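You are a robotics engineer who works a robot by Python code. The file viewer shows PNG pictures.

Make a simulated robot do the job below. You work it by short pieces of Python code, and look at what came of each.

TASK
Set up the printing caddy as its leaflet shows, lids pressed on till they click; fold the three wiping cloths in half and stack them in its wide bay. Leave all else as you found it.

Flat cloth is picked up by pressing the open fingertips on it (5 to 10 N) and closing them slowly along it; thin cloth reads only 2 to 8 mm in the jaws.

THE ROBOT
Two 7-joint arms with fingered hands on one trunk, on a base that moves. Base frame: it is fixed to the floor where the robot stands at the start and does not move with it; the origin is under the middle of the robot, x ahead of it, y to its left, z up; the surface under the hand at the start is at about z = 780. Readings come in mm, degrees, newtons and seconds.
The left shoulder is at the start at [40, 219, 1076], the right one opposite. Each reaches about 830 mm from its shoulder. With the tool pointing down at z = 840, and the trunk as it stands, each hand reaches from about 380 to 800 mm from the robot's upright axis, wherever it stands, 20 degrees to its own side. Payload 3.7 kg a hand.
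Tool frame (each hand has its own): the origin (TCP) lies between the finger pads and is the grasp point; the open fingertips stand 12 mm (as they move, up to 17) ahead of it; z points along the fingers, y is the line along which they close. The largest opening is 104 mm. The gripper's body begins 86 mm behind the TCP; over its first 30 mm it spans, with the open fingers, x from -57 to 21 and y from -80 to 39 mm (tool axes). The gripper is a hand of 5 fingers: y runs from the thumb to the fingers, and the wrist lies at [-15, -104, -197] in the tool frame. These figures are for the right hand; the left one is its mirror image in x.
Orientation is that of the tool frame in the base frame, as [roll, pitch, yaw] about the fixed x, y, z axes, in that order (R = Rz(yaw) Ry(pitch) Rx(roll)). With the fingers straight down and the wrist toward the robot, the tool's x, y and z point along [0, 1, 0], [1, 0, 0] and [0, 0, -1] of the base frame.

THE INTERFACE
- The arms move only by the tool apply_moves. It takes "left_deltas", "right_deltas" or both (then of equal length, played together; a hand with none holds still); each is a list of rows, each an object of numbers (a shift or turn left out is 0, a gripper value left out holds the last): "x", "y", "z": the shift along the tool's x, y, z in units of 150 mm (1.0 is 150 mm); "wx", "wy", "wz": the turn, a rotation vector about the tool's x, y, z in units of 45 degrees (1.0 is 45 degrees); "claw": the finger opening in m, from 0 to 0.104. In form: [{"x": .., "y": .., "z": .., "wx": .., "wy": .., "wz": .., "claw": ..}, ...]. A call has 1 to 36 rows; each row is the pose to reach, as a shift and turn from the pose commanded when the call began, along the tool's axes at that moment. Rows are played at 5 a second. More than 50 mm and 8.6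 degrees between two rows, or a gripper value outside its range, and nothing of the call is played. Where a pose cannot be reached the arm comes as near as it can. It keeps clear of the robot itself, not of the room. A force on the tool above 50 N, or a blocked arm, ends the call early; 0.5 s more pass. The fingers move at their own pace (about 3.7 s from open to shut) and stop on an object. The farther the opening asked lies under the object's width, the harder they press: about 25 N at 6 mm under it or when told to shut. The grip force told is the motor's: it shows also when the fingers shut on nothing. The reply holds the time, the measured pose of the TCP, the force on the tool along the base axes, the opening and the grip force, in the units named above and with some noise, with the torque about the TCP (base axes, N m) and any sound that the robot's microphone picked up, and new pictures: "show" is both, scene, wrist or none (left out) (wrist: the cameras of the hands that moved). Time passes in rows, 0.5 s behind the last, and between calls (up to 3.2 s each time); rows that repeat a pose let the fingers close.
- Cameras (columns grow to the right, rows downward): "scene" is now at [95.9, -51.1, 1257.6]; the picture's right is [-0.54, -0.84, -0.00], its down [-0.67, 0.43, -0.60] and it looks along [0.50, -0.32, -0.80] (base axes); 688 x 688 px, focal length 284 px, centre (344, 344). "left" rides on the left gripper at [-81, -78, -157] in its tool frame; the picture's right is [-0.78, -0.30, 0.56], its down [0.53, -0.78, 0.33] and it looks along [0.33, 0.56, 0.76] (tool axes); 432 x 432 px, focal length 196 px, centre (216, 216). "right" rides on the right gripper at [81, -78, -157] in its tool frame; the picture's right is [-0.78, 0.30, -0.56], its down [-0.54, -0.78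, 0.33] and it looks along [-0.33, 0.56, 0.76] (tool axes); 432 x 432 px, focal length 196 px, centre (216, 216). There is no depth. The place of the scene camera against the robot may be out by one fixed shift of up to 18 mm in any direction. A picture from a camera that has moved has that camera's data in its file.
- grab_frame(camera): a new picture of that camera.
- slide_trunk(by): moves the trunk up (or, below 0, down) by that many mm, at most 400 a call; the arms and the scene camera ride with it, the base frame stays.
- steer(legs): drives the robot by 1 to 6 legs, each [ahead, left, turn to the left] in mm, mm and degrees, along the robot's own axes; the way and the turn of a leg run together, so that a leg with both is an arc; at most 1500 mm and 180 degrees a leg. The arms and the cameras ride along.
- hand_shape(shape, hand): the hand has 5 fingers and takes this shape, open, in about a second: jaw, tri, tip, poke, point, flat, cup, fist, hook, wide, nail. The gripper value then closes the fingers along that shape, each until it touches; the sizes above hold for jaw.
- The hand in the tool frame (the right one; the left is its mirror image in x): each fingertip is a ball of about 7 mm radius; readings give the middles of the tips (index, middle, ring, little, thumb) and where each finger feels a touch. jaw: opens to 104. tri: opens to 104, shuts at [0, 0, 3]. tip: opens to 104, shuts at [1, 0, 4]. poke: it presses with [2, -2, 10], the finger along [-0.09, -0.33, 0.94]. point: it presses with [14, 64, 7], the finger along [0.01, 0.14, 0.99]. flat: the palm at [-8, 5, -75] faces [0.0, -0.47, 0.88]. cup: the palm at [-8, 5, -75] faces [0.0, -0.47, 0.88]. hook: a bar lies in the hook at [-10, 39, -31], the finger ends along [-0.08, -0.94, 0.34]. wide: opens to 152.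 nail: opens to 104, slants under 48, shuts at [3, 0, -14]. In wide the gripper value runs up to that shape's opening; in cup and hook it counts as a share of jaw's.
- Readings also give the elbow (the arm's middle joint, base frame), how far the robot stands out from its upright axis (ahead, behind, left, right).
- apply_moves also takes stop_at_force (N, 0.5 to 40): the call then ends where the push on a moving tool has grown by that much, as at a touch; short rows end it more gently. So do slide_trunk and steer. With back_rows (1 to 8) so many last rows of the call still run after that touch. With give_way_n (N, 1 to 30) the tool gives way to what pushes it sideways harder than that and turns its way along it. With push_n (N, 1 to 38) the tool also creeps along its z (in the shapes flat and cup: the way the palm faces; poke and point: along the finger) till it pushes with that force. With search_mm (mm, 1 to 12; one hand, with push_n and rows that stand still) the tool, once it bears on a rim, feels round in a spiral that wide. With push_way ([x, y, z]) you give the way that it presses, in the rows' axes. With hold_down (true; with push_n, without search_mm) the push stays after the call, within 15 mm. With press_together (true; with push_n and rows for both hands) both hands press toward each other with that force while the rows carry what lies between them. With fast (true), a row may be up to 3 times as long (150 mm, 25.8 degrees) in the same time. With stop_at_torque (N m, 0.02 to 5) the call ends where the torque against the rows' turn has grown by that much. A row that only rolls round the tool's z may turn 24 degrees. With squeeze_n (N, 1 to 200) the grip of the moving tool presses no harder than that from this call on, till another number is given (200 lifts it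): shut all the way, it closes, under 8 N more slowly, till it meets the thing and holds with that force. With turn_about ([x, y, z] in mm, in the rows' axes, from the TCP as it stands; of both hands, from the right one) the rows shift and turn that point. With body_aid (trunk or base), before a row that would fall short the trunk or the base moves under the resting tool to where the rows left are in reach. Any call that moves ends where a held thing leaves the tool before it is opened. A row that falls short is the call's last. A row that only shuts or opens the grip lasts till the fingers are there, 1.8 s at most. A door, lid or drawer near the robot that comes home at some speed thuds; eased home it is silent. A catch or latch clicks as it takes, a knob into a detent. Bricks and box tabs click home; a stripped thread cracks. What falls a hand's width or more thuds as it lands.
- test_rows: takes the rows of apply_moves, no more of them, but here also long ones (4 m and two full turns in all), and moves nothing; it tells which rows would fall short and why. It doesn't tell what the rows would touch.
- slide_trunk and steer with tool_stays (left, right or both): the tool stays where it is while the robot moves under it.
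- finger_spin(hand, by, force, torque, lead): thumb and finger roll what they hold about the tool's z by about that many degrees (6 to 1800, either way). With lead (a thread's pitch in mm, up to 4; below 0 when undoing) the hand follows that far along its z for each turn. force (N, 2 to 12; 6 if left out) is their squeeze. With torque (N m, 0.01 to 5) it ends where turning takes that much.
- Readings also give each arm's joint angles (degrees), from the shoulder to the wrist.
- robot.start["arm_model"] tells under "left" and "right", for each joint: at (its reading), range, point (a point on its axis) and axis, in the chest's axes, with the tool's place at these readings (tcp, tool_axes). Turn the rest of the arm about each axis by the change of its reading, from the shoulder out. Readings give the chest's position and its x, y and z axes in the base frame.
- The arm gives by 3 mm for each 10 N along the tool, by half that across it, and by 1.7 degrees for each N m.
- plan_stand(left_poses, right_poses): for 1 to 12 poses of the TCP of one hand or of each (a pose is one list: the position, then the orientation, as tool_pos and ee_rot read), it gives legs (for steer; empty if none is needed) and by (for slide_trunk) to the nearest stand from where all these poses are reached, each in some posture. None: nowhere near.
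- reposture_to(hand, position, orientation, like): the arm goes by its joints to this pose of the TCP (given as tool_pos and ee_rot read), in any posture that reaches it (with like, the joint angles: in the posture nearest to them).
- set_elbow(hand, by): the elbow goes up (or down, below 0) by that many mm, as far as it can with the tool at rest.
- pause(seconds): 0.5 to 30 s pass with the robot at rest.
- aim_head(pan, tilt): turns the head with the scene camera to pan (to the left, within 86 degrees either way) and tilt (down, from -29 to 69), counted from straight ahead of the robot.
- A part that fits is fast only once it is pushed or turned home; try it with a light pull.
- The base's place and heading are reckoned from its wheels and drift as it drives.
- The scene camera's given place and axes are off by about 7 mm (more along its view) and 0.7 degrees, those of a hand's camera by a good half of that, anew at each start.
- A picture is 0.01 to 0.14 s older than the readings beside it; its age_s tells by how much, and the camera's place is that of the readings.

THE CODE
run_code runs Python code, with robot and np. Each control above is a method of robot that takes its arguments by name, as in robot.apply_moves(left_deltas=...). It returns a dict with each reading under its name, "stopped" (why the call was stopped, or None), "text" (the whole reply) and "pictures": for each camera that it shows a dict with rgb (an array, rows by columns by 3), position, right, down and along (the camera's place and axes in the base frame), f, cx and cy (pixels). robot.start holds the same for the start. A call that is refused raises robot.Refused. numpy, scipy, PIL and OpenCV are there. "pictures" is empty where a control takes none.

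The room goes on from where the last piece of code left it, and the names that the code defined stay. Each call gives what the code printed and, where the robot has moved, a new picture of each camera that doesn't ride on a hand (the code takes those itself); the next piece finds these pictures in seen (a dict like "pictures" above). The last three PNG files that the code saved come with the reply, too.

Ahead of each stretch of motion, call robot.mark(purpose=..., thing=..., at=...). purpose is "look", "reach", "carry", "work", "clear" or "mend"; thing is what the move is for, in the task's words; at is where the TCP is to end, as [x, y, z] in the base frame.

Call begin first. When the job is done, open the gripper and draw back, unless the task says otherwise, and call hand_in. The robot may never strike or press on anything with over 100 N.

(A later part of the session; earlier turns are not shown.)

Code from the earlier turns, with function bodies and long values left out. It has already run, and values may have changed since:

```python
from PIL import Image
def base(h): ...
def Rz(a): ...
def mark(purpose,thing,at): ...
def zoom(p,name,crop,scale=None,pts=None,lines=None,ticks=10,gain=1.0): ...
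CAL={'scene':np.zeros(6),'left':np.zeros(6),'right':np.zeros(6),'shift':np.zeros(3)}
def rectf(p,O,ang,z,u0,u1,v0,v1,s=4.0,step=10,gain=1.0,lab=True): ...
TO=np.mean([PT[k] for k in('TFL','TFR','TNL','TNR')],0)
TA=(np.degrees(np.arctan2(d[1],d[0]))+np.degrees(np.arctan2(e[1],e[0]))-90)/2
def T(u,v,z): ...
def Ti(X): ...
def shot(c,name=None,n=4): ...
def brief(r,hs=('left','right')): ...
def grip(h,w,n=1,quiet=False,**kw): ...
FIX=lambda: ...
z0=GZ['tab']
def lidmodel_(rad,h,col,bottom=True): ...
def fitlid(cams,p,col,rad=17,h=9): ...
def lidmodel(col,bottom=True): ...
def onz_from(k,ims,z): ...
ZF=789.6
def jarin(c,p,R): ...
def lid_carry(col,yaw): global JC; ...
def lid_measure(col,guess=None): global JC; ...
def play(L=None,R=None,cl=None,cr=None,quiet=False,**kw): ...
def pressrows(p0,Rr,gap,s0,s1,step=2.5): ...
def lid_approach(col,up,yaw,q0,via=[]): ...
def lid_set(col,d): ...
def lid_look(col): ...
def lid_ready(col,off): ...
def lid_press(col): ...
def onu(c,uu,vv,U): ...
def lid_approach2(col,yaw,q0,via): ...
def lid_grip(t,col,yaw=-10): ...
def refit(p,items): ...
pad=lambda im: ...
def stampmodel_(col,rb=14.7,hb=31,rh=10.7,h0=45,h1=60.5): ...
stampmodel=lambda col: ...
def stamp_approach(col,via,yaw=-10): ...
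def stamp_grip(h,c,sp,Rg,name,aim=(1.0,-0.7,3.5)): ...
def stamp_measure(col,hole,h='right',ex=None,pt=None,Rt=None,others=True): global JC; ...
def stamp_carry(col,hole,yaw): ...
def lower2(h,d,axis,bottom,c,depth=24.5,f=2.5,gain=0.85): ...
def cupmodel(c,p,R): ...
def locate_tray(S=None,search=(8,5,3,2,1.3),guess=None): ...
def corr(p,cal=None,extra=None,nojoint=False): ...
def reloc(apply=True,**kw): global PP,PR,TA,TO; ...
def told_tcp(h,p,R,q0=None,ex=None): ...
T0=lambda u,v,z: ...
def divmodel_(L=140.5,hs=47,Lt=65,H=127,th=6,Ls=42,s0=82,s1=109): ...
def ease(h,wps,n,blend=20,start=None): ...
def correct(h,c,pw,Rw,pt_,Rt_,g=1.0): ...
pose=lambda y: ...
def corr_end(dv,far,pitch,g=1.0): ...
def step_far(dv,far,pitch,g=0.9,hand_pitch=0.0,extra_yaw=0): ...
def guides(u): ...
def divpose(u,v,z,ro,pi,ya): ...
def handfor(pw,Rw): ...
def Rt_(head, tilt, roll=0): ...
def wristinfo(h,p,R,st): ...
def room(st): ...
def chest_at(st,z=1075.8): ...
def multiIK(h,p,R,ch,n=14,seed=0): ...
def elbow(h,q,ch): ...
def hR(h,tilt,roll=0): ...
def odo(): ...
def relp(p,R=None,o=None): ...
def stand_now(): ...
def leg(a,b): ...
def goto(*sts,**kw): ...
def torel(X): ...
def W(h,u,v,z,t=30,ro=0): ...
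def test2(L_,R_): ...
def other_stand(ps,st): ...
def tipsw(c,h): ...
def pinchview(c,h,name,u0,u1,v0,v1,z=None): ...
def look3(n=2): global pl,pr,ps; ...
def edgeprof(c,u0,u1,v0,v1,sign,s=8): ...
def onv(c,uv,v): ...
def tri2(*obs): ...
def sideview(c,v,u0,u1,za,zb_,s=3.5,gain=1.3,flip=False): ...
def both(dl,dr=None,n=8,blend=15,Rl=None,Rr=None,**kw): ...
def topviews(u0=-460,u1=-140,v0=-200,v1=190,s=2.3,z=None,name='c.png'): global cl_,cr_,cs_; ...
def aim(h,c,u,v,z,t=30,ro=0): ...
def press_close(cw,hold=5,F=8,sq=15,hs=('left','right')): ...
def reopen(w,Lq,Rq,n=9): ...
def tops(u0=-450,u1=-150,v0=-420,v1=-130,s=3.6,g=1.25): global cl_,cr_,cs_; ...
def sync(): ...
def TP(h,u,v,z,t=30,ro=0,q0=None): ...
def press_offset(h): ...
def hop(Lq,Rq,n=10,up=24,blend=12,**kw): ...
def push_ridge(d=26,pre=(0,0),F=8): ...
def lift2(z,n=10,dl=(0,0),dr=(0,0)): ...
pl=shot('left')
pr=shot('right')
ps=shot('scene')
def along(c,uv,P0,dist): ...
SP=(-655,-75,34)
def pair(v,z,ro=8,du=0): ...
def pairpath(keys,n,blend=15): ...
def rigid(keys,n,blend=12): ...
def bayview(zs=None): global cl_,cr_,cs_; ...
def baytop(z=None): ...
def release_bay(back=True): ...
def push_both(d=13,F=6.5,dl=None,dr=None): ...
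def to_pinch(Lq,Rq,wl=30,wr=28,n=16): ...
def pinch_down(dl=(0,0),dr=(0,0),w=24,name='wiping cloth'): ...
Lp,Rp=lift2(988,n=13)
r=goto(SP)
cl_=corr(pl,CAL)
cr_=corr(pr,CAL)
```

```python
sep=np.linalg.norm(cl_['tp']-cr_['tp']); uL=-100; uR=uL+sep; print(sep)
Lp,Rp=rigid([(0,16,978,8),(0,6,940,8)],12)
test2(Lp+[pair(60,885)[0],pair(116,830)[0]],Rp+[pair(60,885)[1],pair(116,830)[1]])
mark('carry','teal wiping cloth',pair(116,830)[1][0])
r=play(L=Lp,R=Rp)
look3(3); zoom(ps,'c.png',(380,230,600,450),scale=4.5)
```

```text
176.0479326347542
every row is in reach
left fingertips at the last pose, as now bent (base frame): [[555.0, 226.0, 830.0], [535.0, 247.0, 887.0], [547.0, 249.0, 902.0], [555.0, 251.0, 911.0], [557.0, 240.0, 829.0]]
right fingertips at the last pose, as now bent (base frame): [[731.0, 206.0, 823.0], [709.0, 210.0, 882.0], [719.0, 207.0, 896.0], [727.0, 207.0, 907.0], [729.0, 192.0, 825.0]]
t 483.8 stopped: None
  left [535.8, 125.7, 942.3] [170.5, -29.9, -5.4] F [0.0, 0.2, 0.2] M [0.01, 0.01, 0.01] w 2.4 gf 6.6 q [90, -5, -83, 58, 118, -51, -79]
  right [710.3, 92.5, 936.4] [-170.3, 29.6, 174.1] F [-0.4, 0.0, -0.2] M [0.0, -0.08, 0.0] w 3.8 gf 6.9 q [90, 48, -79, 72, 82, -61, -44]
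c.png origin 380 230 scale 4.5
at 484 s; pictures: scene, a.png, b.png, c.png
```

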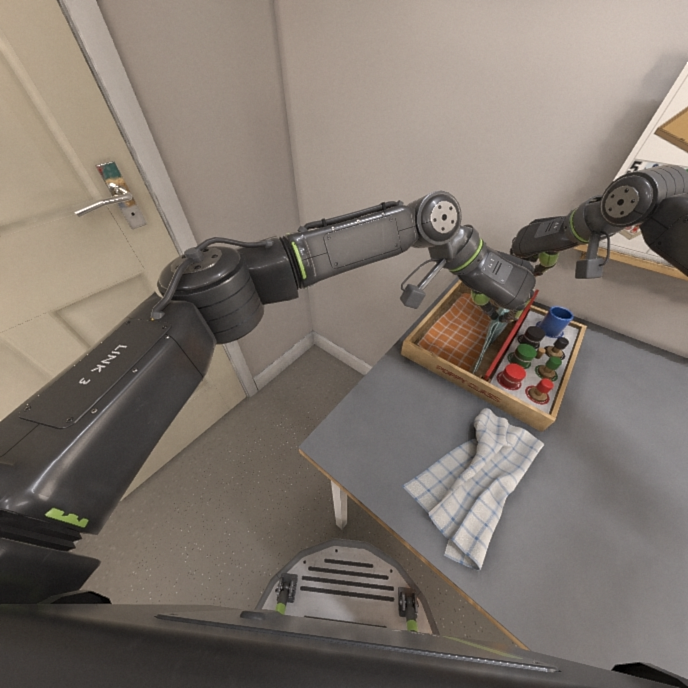

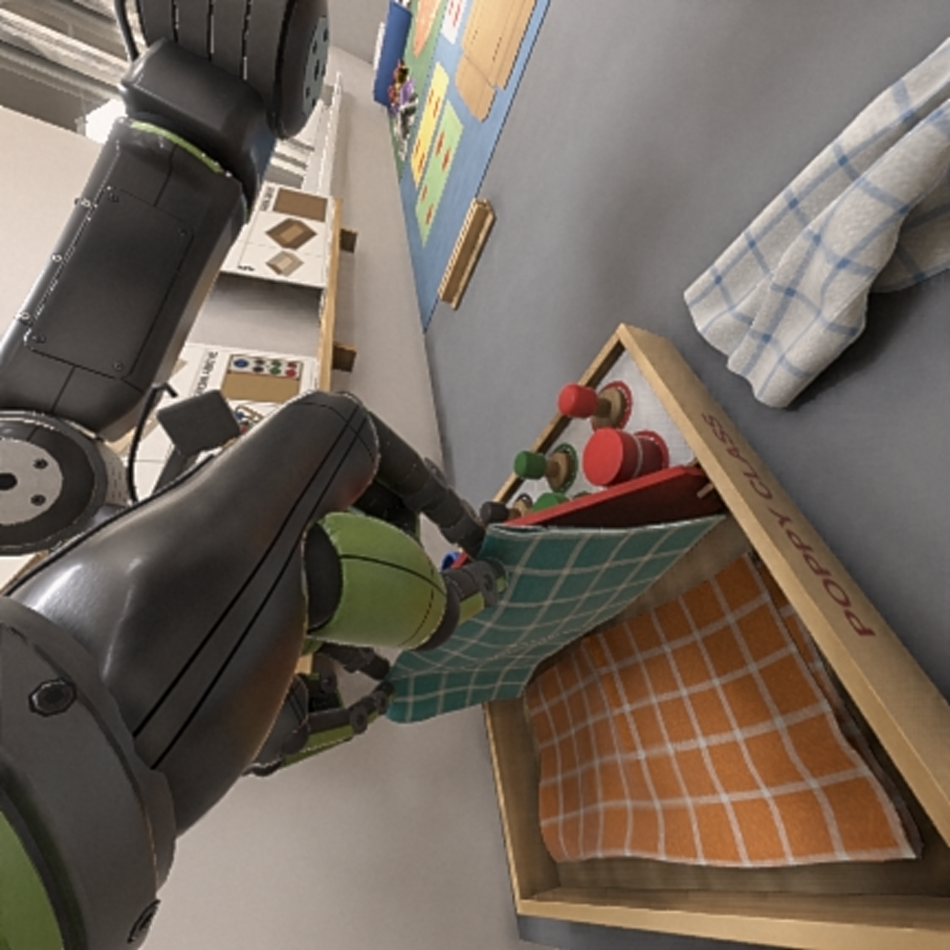

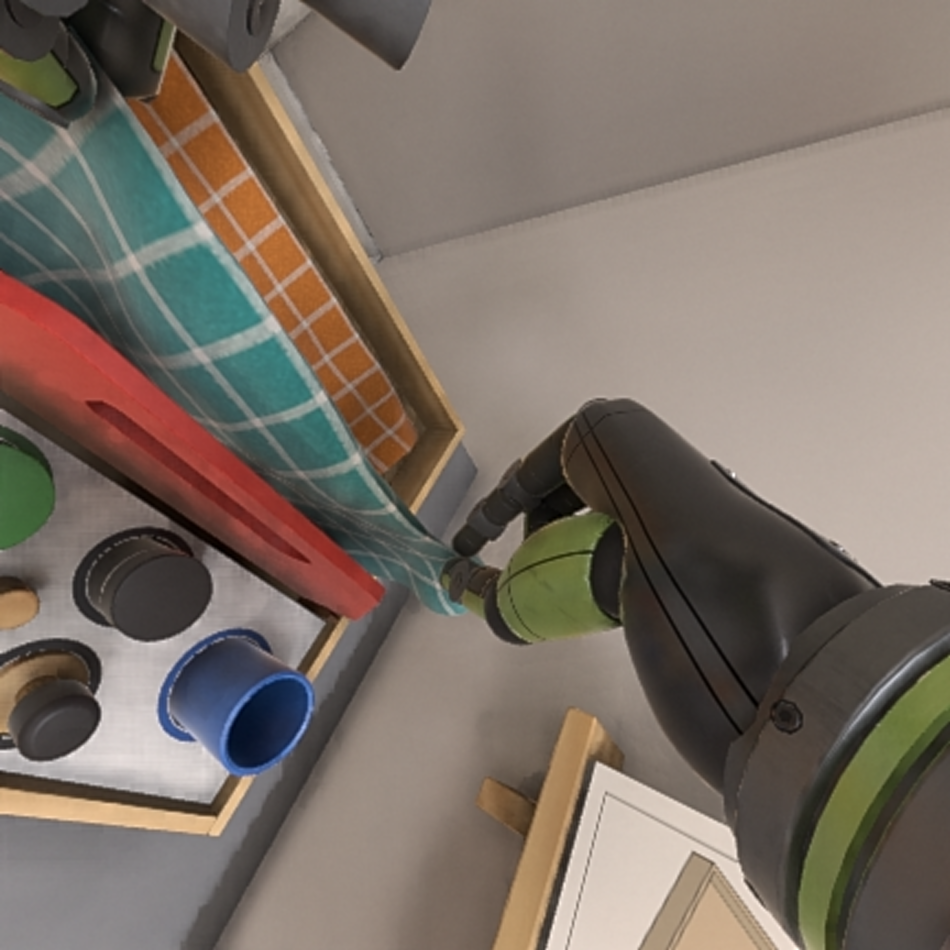

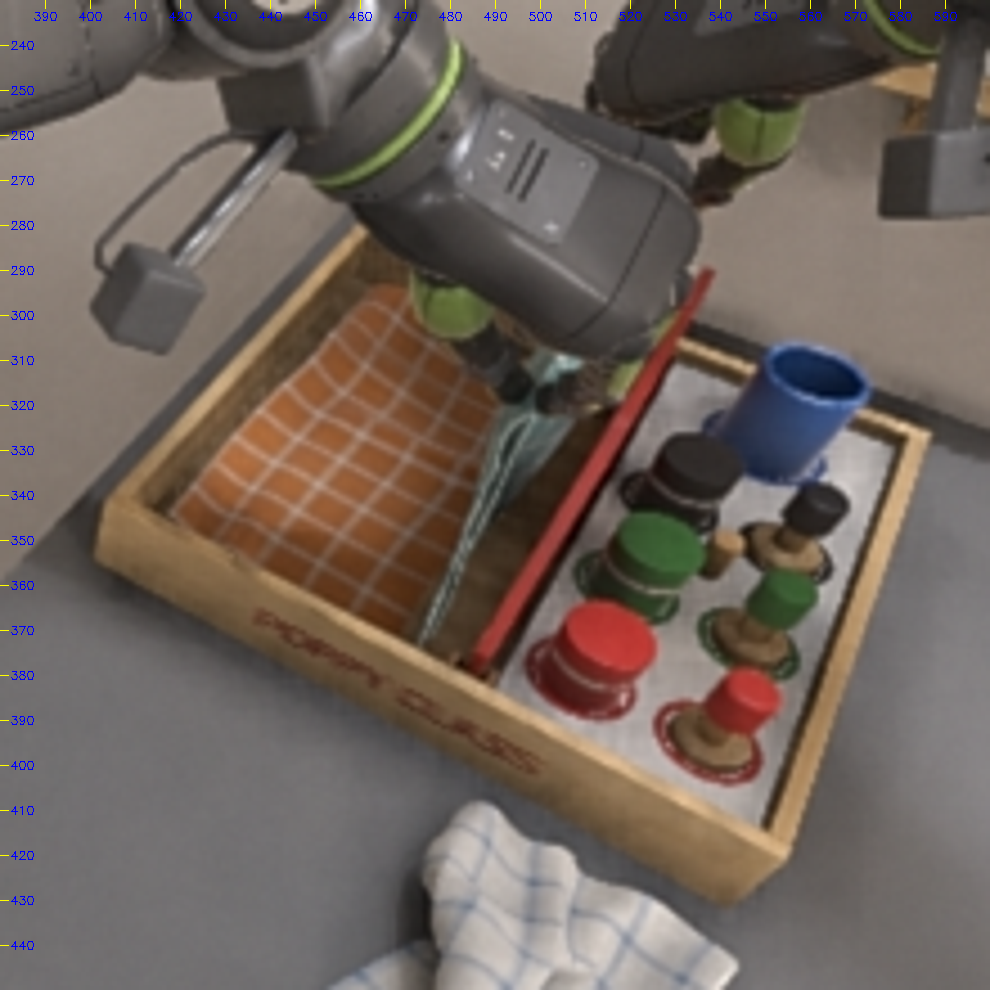

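```python
Lp,Rp=rigid([(0,8,921,8),(0,32,907,8),(0,62,884,8),(0,93,856,8),(0,115,832,8)],14,blend=6)
r=play(L=Lp,R=Rp)
bayview(); baytop(ZF+9)
```

```text
t 487.8 stopped: None
  left [555.0, 231.9, 835.5] [170.9, -30.1, -6.1] F [0.0, -0.1, 0.3] M [0.04, 0.01, 0.02] w 2.4 gf 7.2 q [77, 2, -80, 50, 119, -56, -101]
  right [729.1, 199.0, 827.9] [-170.3, 29.7, 173.8] F [-0.3, 0.0, -0.1] M [0.0, -0.07, -0.01] w 3.8 gf 7.0 q [81, 30, -83, 54, 76, -48, -42]
c.png origin 390 240 scale 5
a.png origin 120 130 scale 3.8
b.png origin 0 30 scale 3.3
[-100.7  114.9  832.2] [ 74.8 114.2 831.9]
at 488 s; pictures: scene, a.png, b.png, c.png
```

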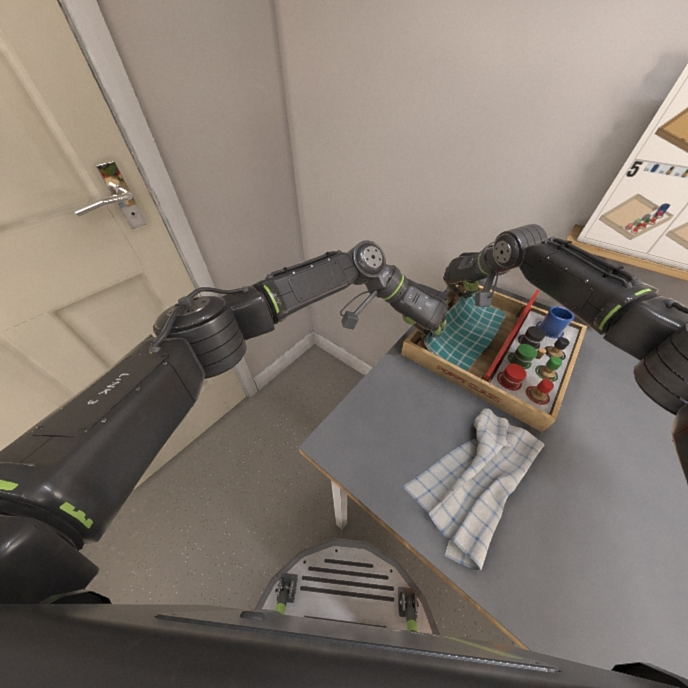

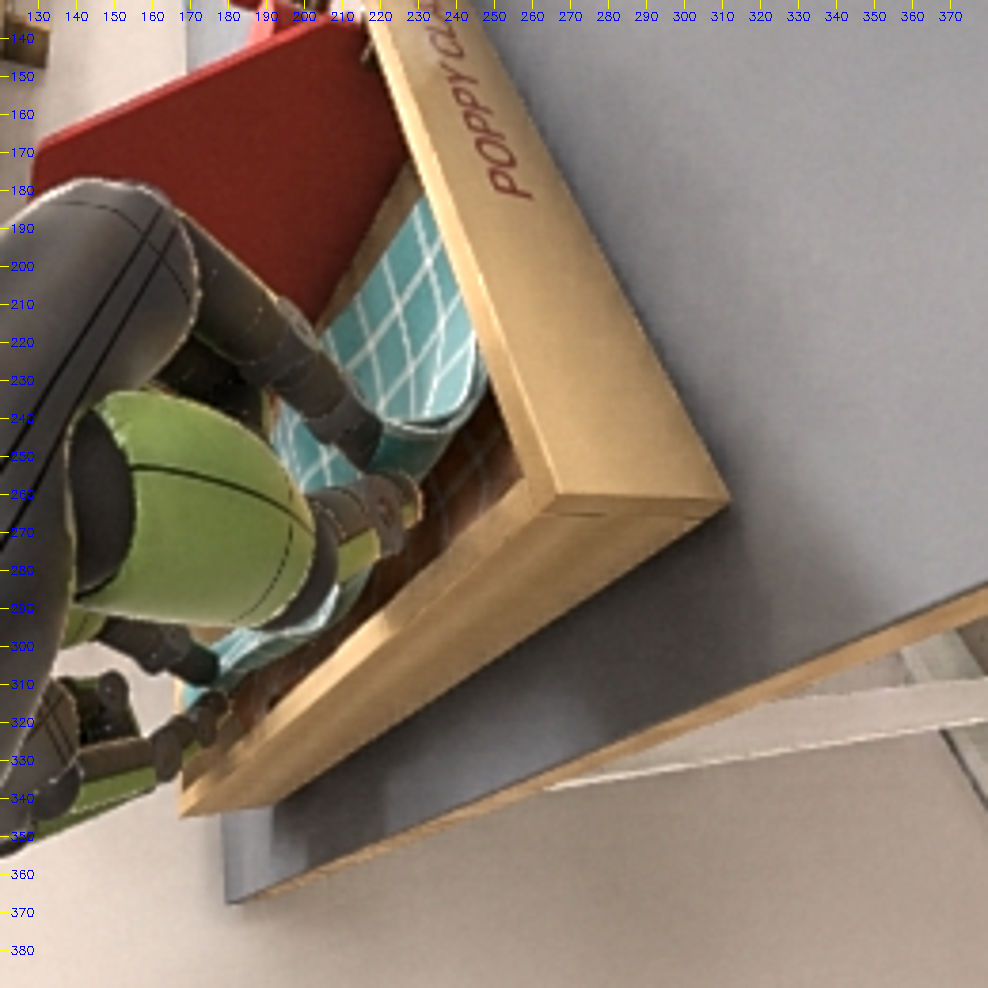

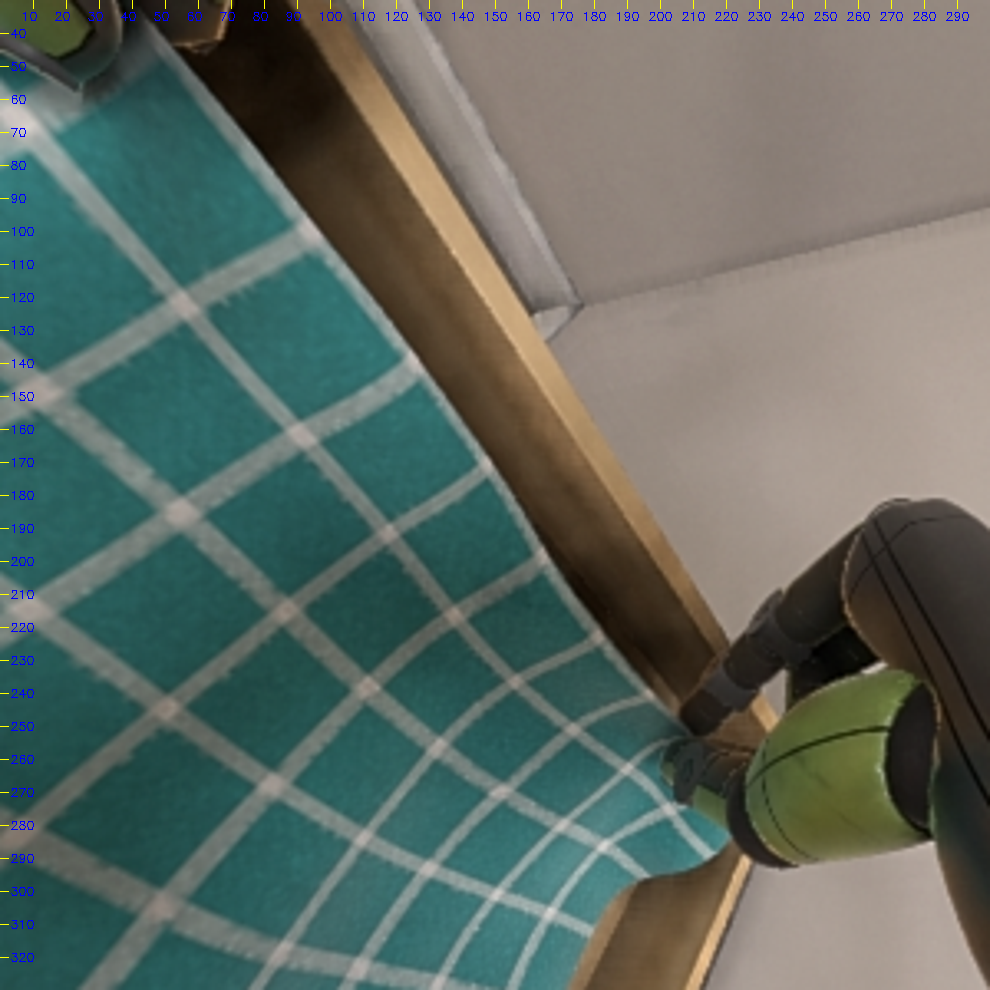

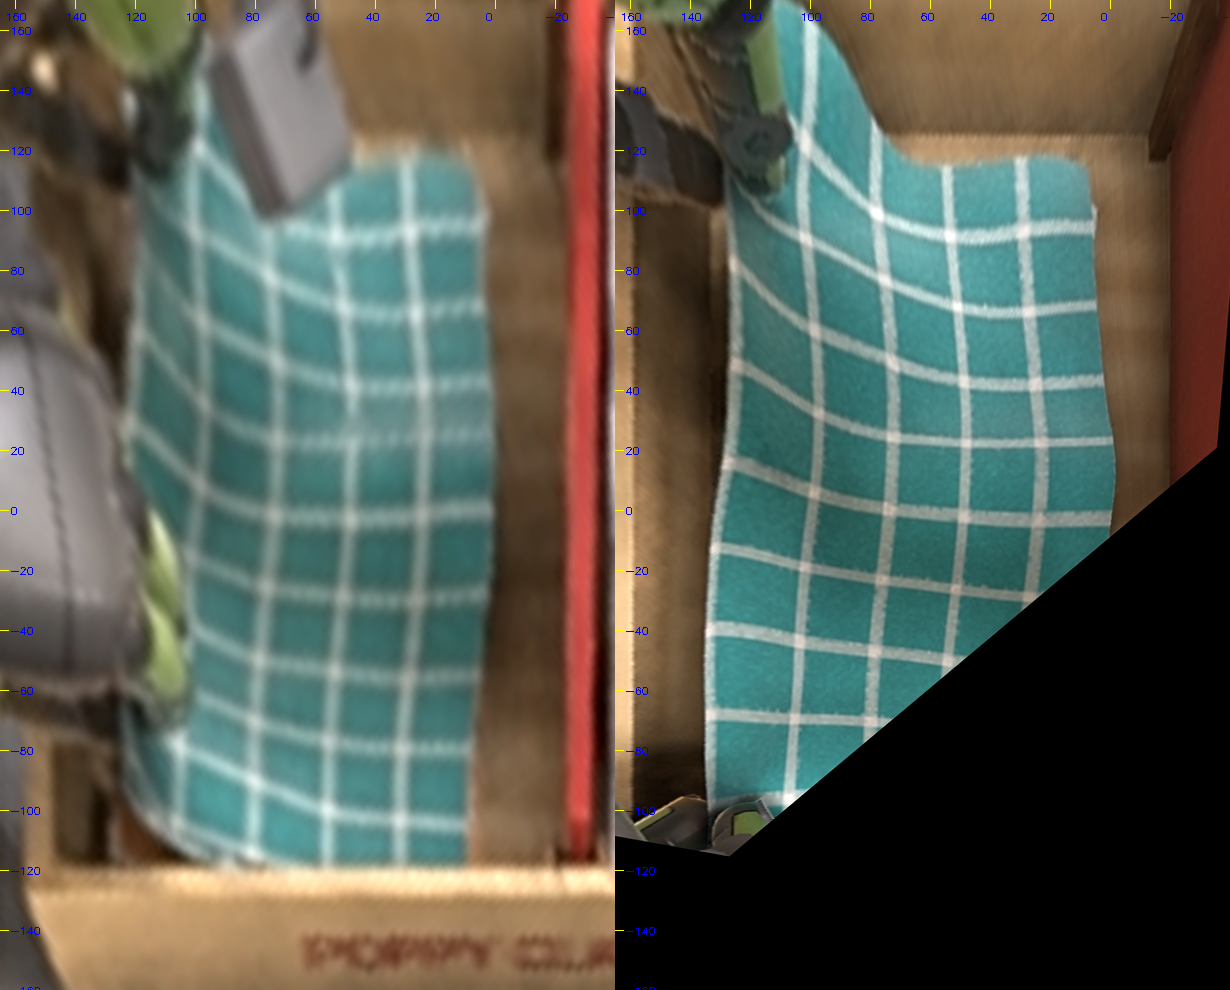

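```python
r=release_bay()
bayview(); baytop(ZF+12)
```

```text
t 492.4 stopped: None
  left [406.7, 258.8, 946.3] [170.9, -30.2, -6.1] F [0.0, -0.1, 0.1] M [0.03, -0.01, 0.03] w 92.8 gf 0.0 q [89, 30, -83, 101, 115, -49, -70]
  right [581.4, 226.3, 938.4] [-170.8, 29.7, 173.5] F [-0.4, 0.0, -0.5] M [0.03, -0.1, 0.0] w 103.8 gf 0.1 q [93, 40, -84, 96, 66, -67, -8]
c.png origin 390 240 scale 5
a.png origin 120 130 scale 3.8
b.png origin 0 30 scale 3.3
[-250.7  114.9  943.1] [-76.9 112.8 941. ]
at 498 s; pictures: scene, a.png, b.png, c.png
```

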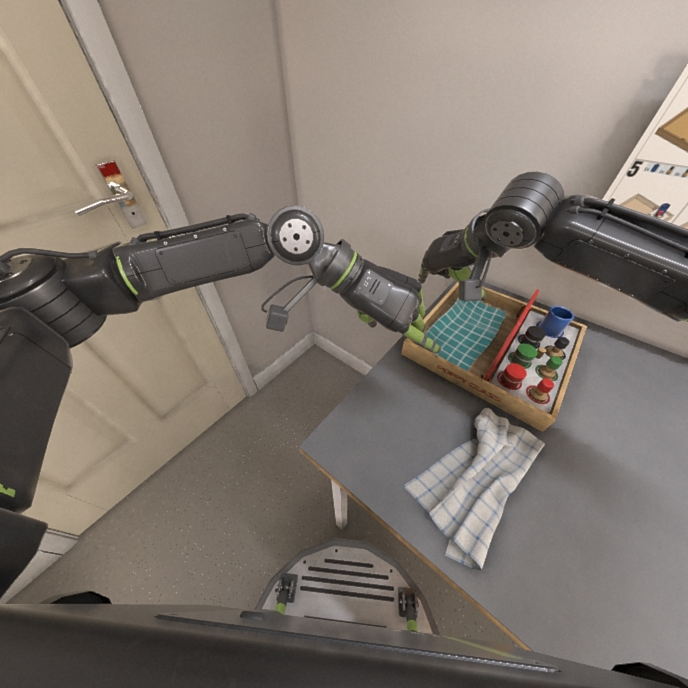

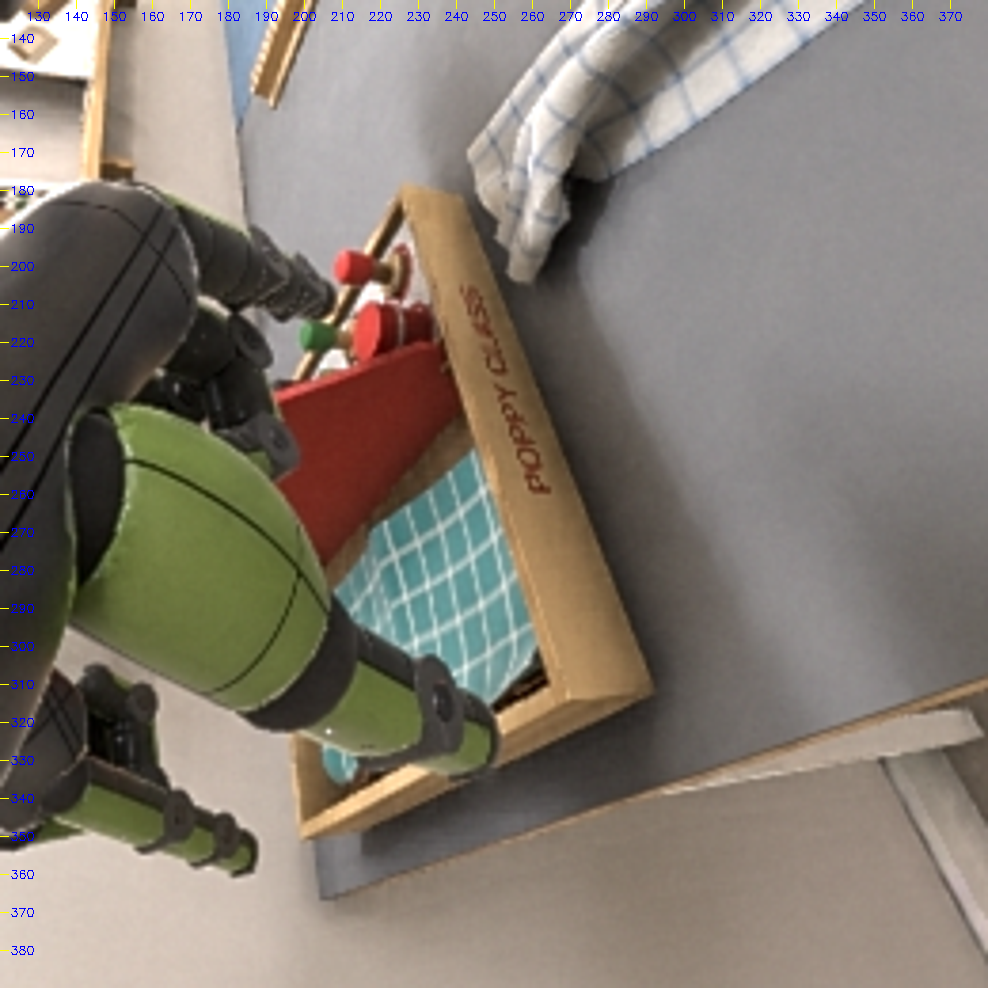

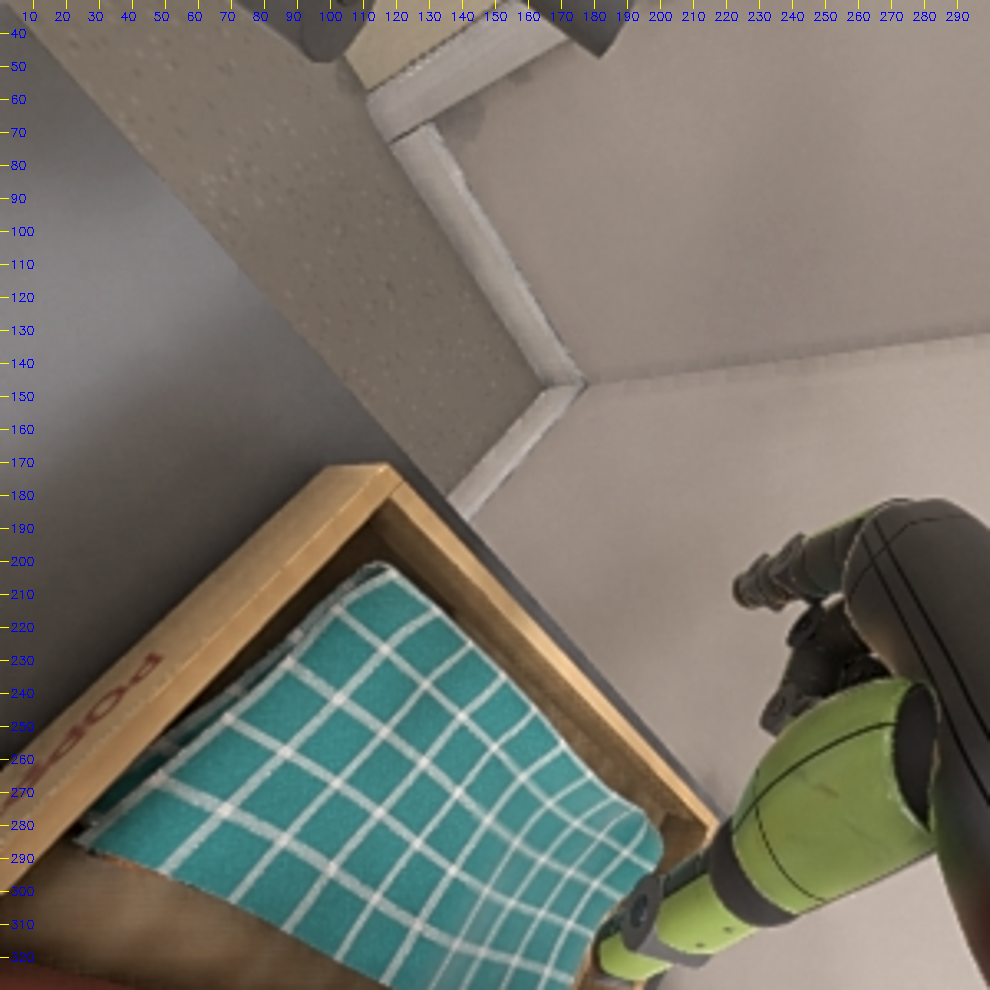

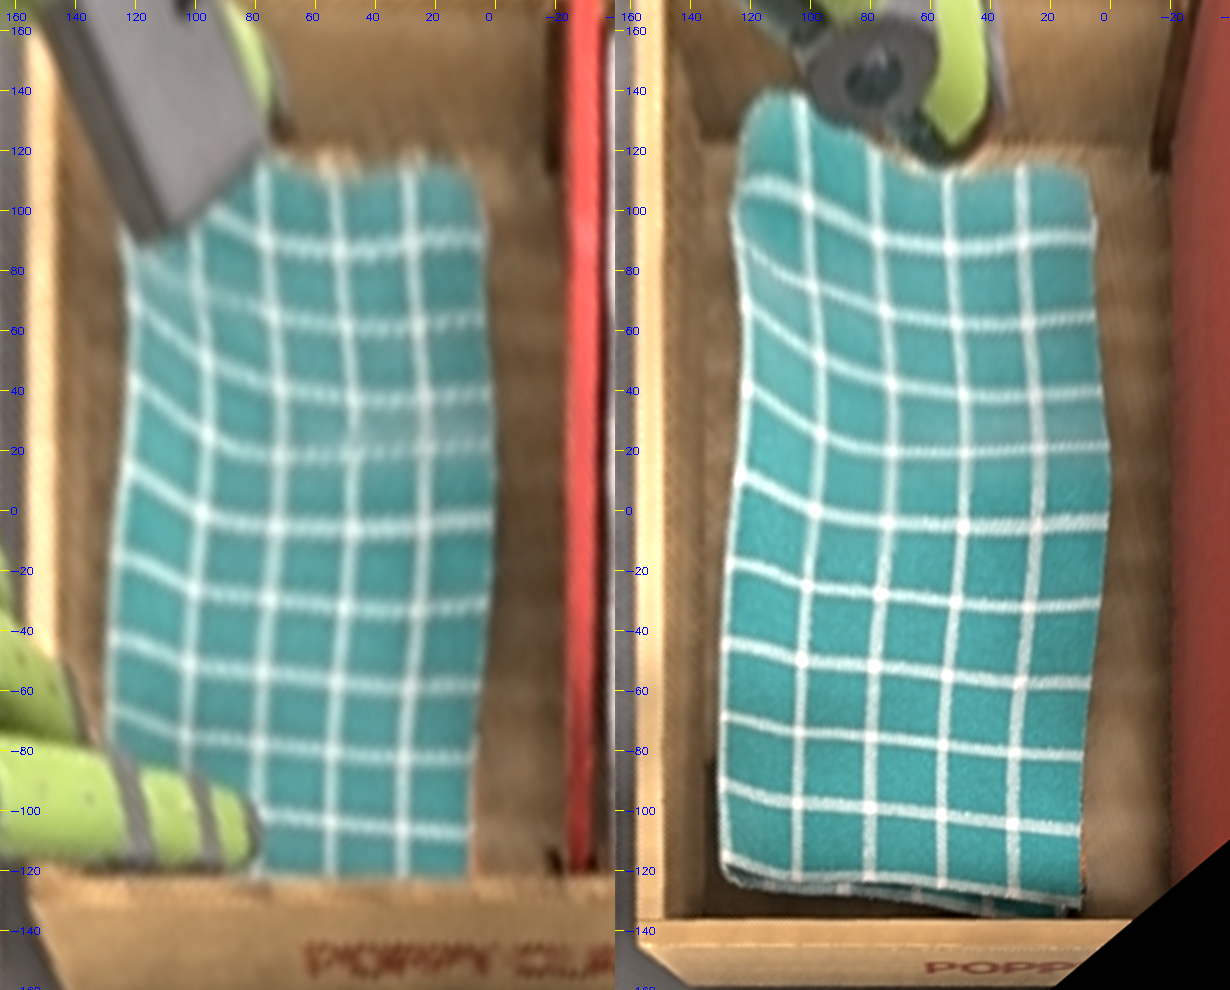

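```python
ps=shot('scene',n=8); cs_=corr(ps,CAL)
Image.fromarray(rectf(cs_,TO,TA,z0+3,-460,-130,-220,60,s=3.2,step=20,gain=1.15)).save('a.png')
zoom(ps,'b.png',(390,395,560,580),scale=5.5,gain=1.15)
pl=shot('left',n=6); zoom(pl,'c.png',(220,0,432,220),scale=4.5,gain=1.2)
```

```text
b.png origin 390 395 scale 5.5
c.png origin 220 0 scale 4.5
at 508 s; pictures: a.png, b.png, c.png
```

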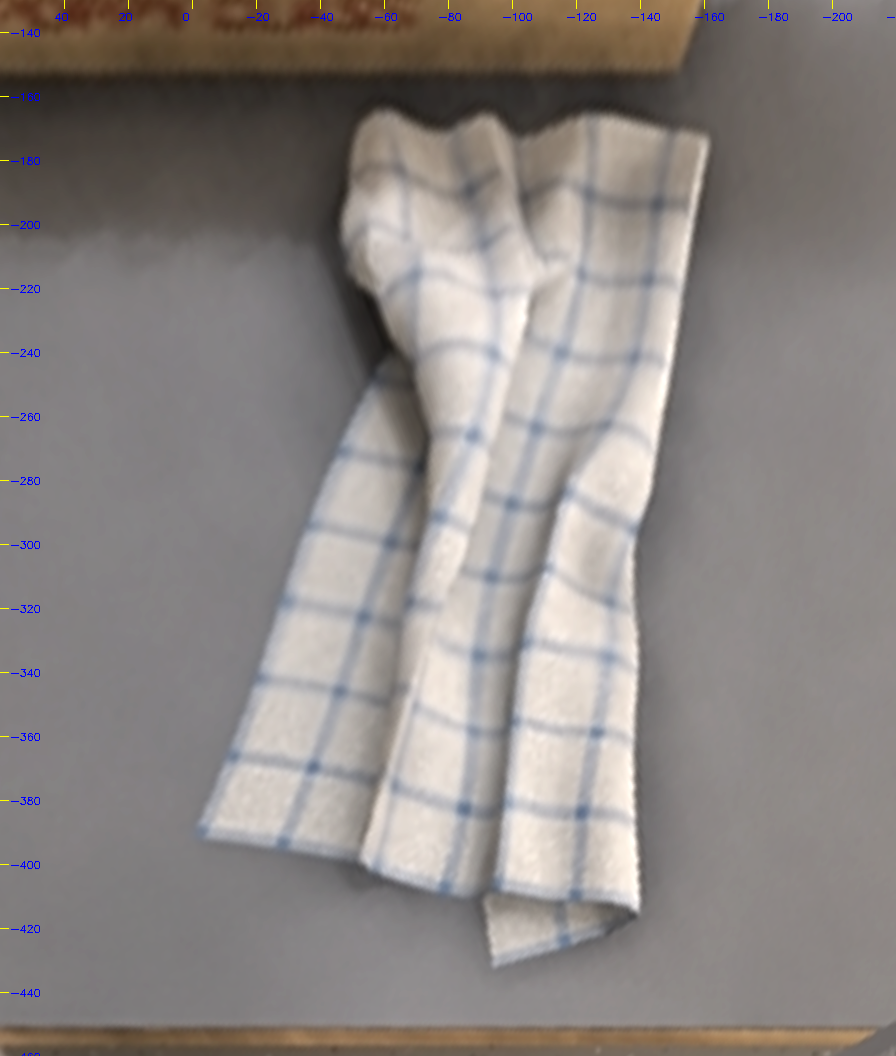

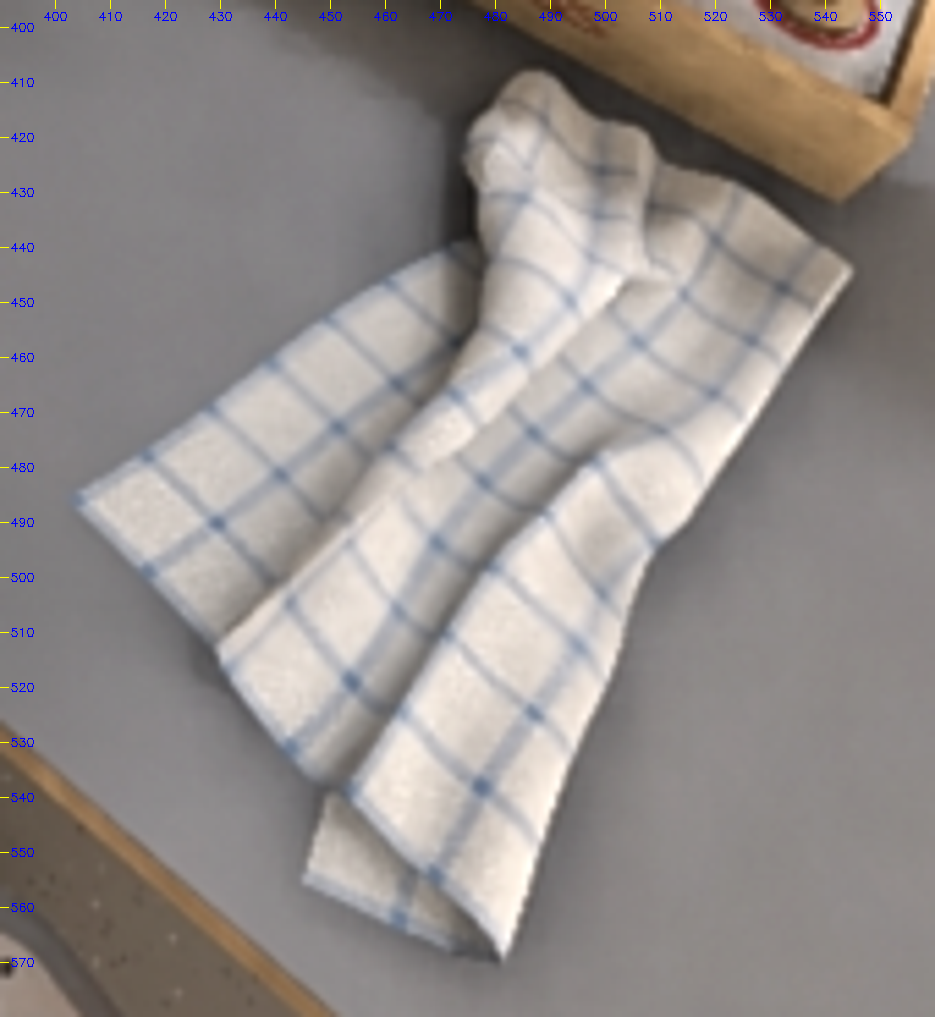

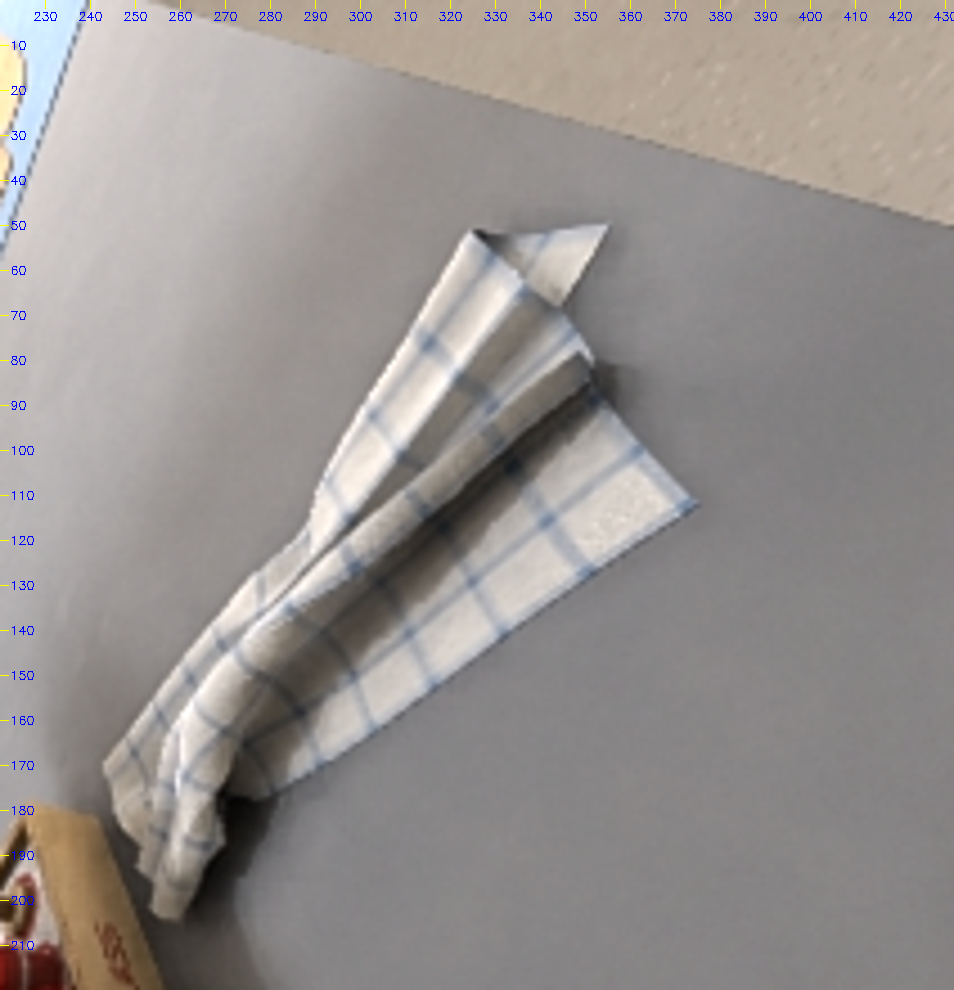

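```python
look3(3)
Image.fromarray(ps['rgb']).resize((1032,1032),Image.LANCZOS).save('c.png')
```

```text
at 516 s; pictures: a.png, b.png, c.png
```

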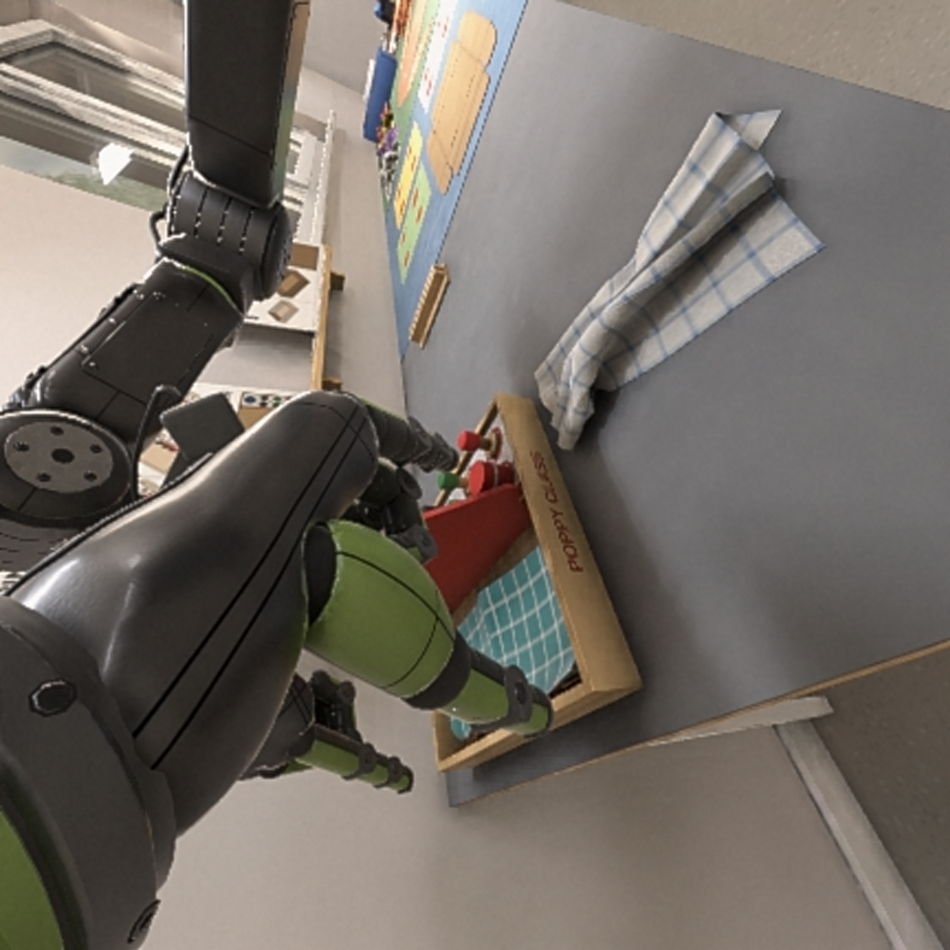

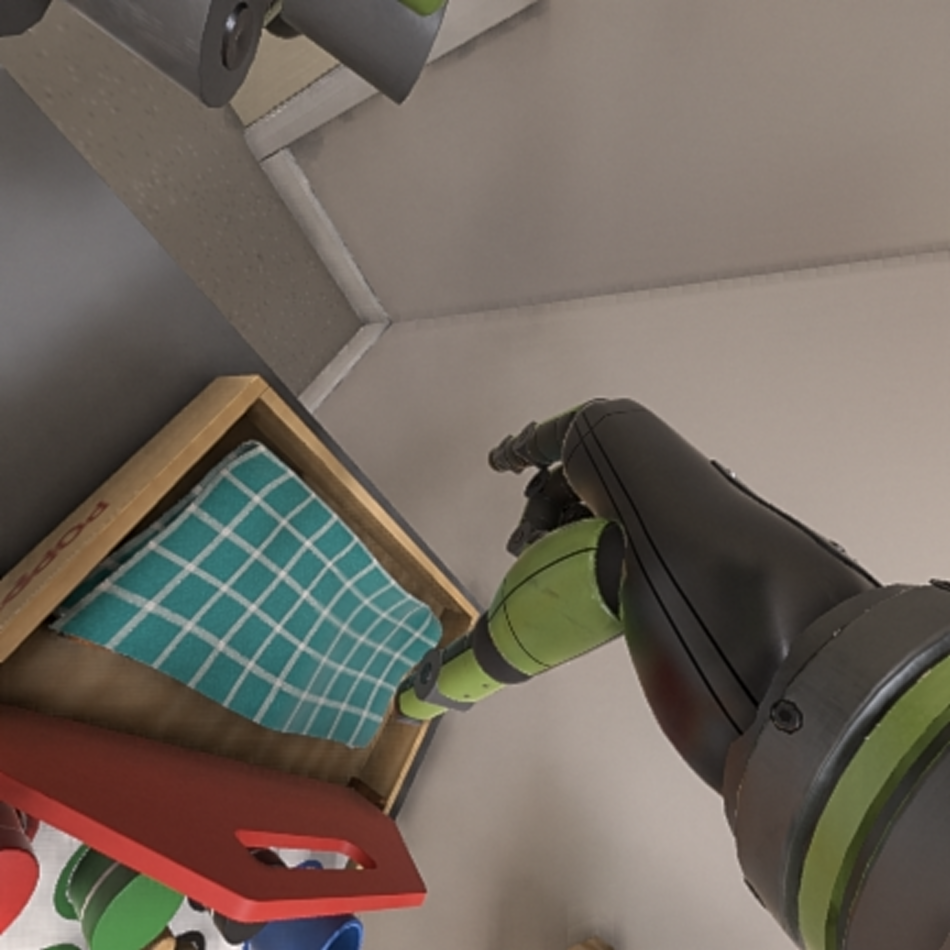

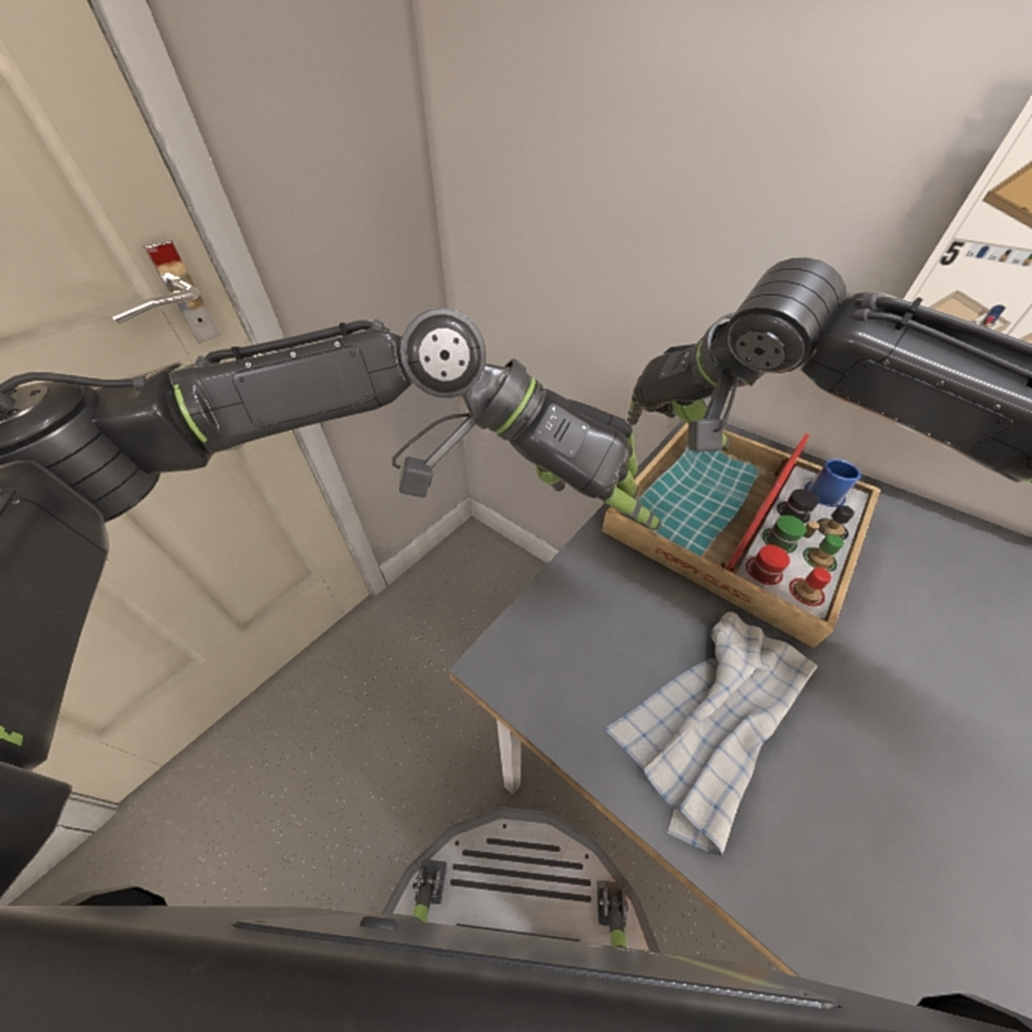

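```python
pl=shot('left',n=8); ps=shot('scene',n=8)
cl_=corr(pl,CAL); cs_=corr(ps,CAL)
Image.fromarray(rectf(cs_,TO,TA,z0+3,-460,-140,-200,40,s=3.6,step=20,gain=1.15)).save('a.png')
Image.fromarray(rectf(cl_,TO,TA,z0+3,-460,-140,-200,40,s=3.6,step=20,gain=1.35)).save('b.png')
zoom(pl,'c.png',(230,40,390,220),scale=6.5,gain=1.4)
```

```text
c.png origin 230 40 scale 6.5
at 526 s; pictures: a.png, b.png, c.png
```

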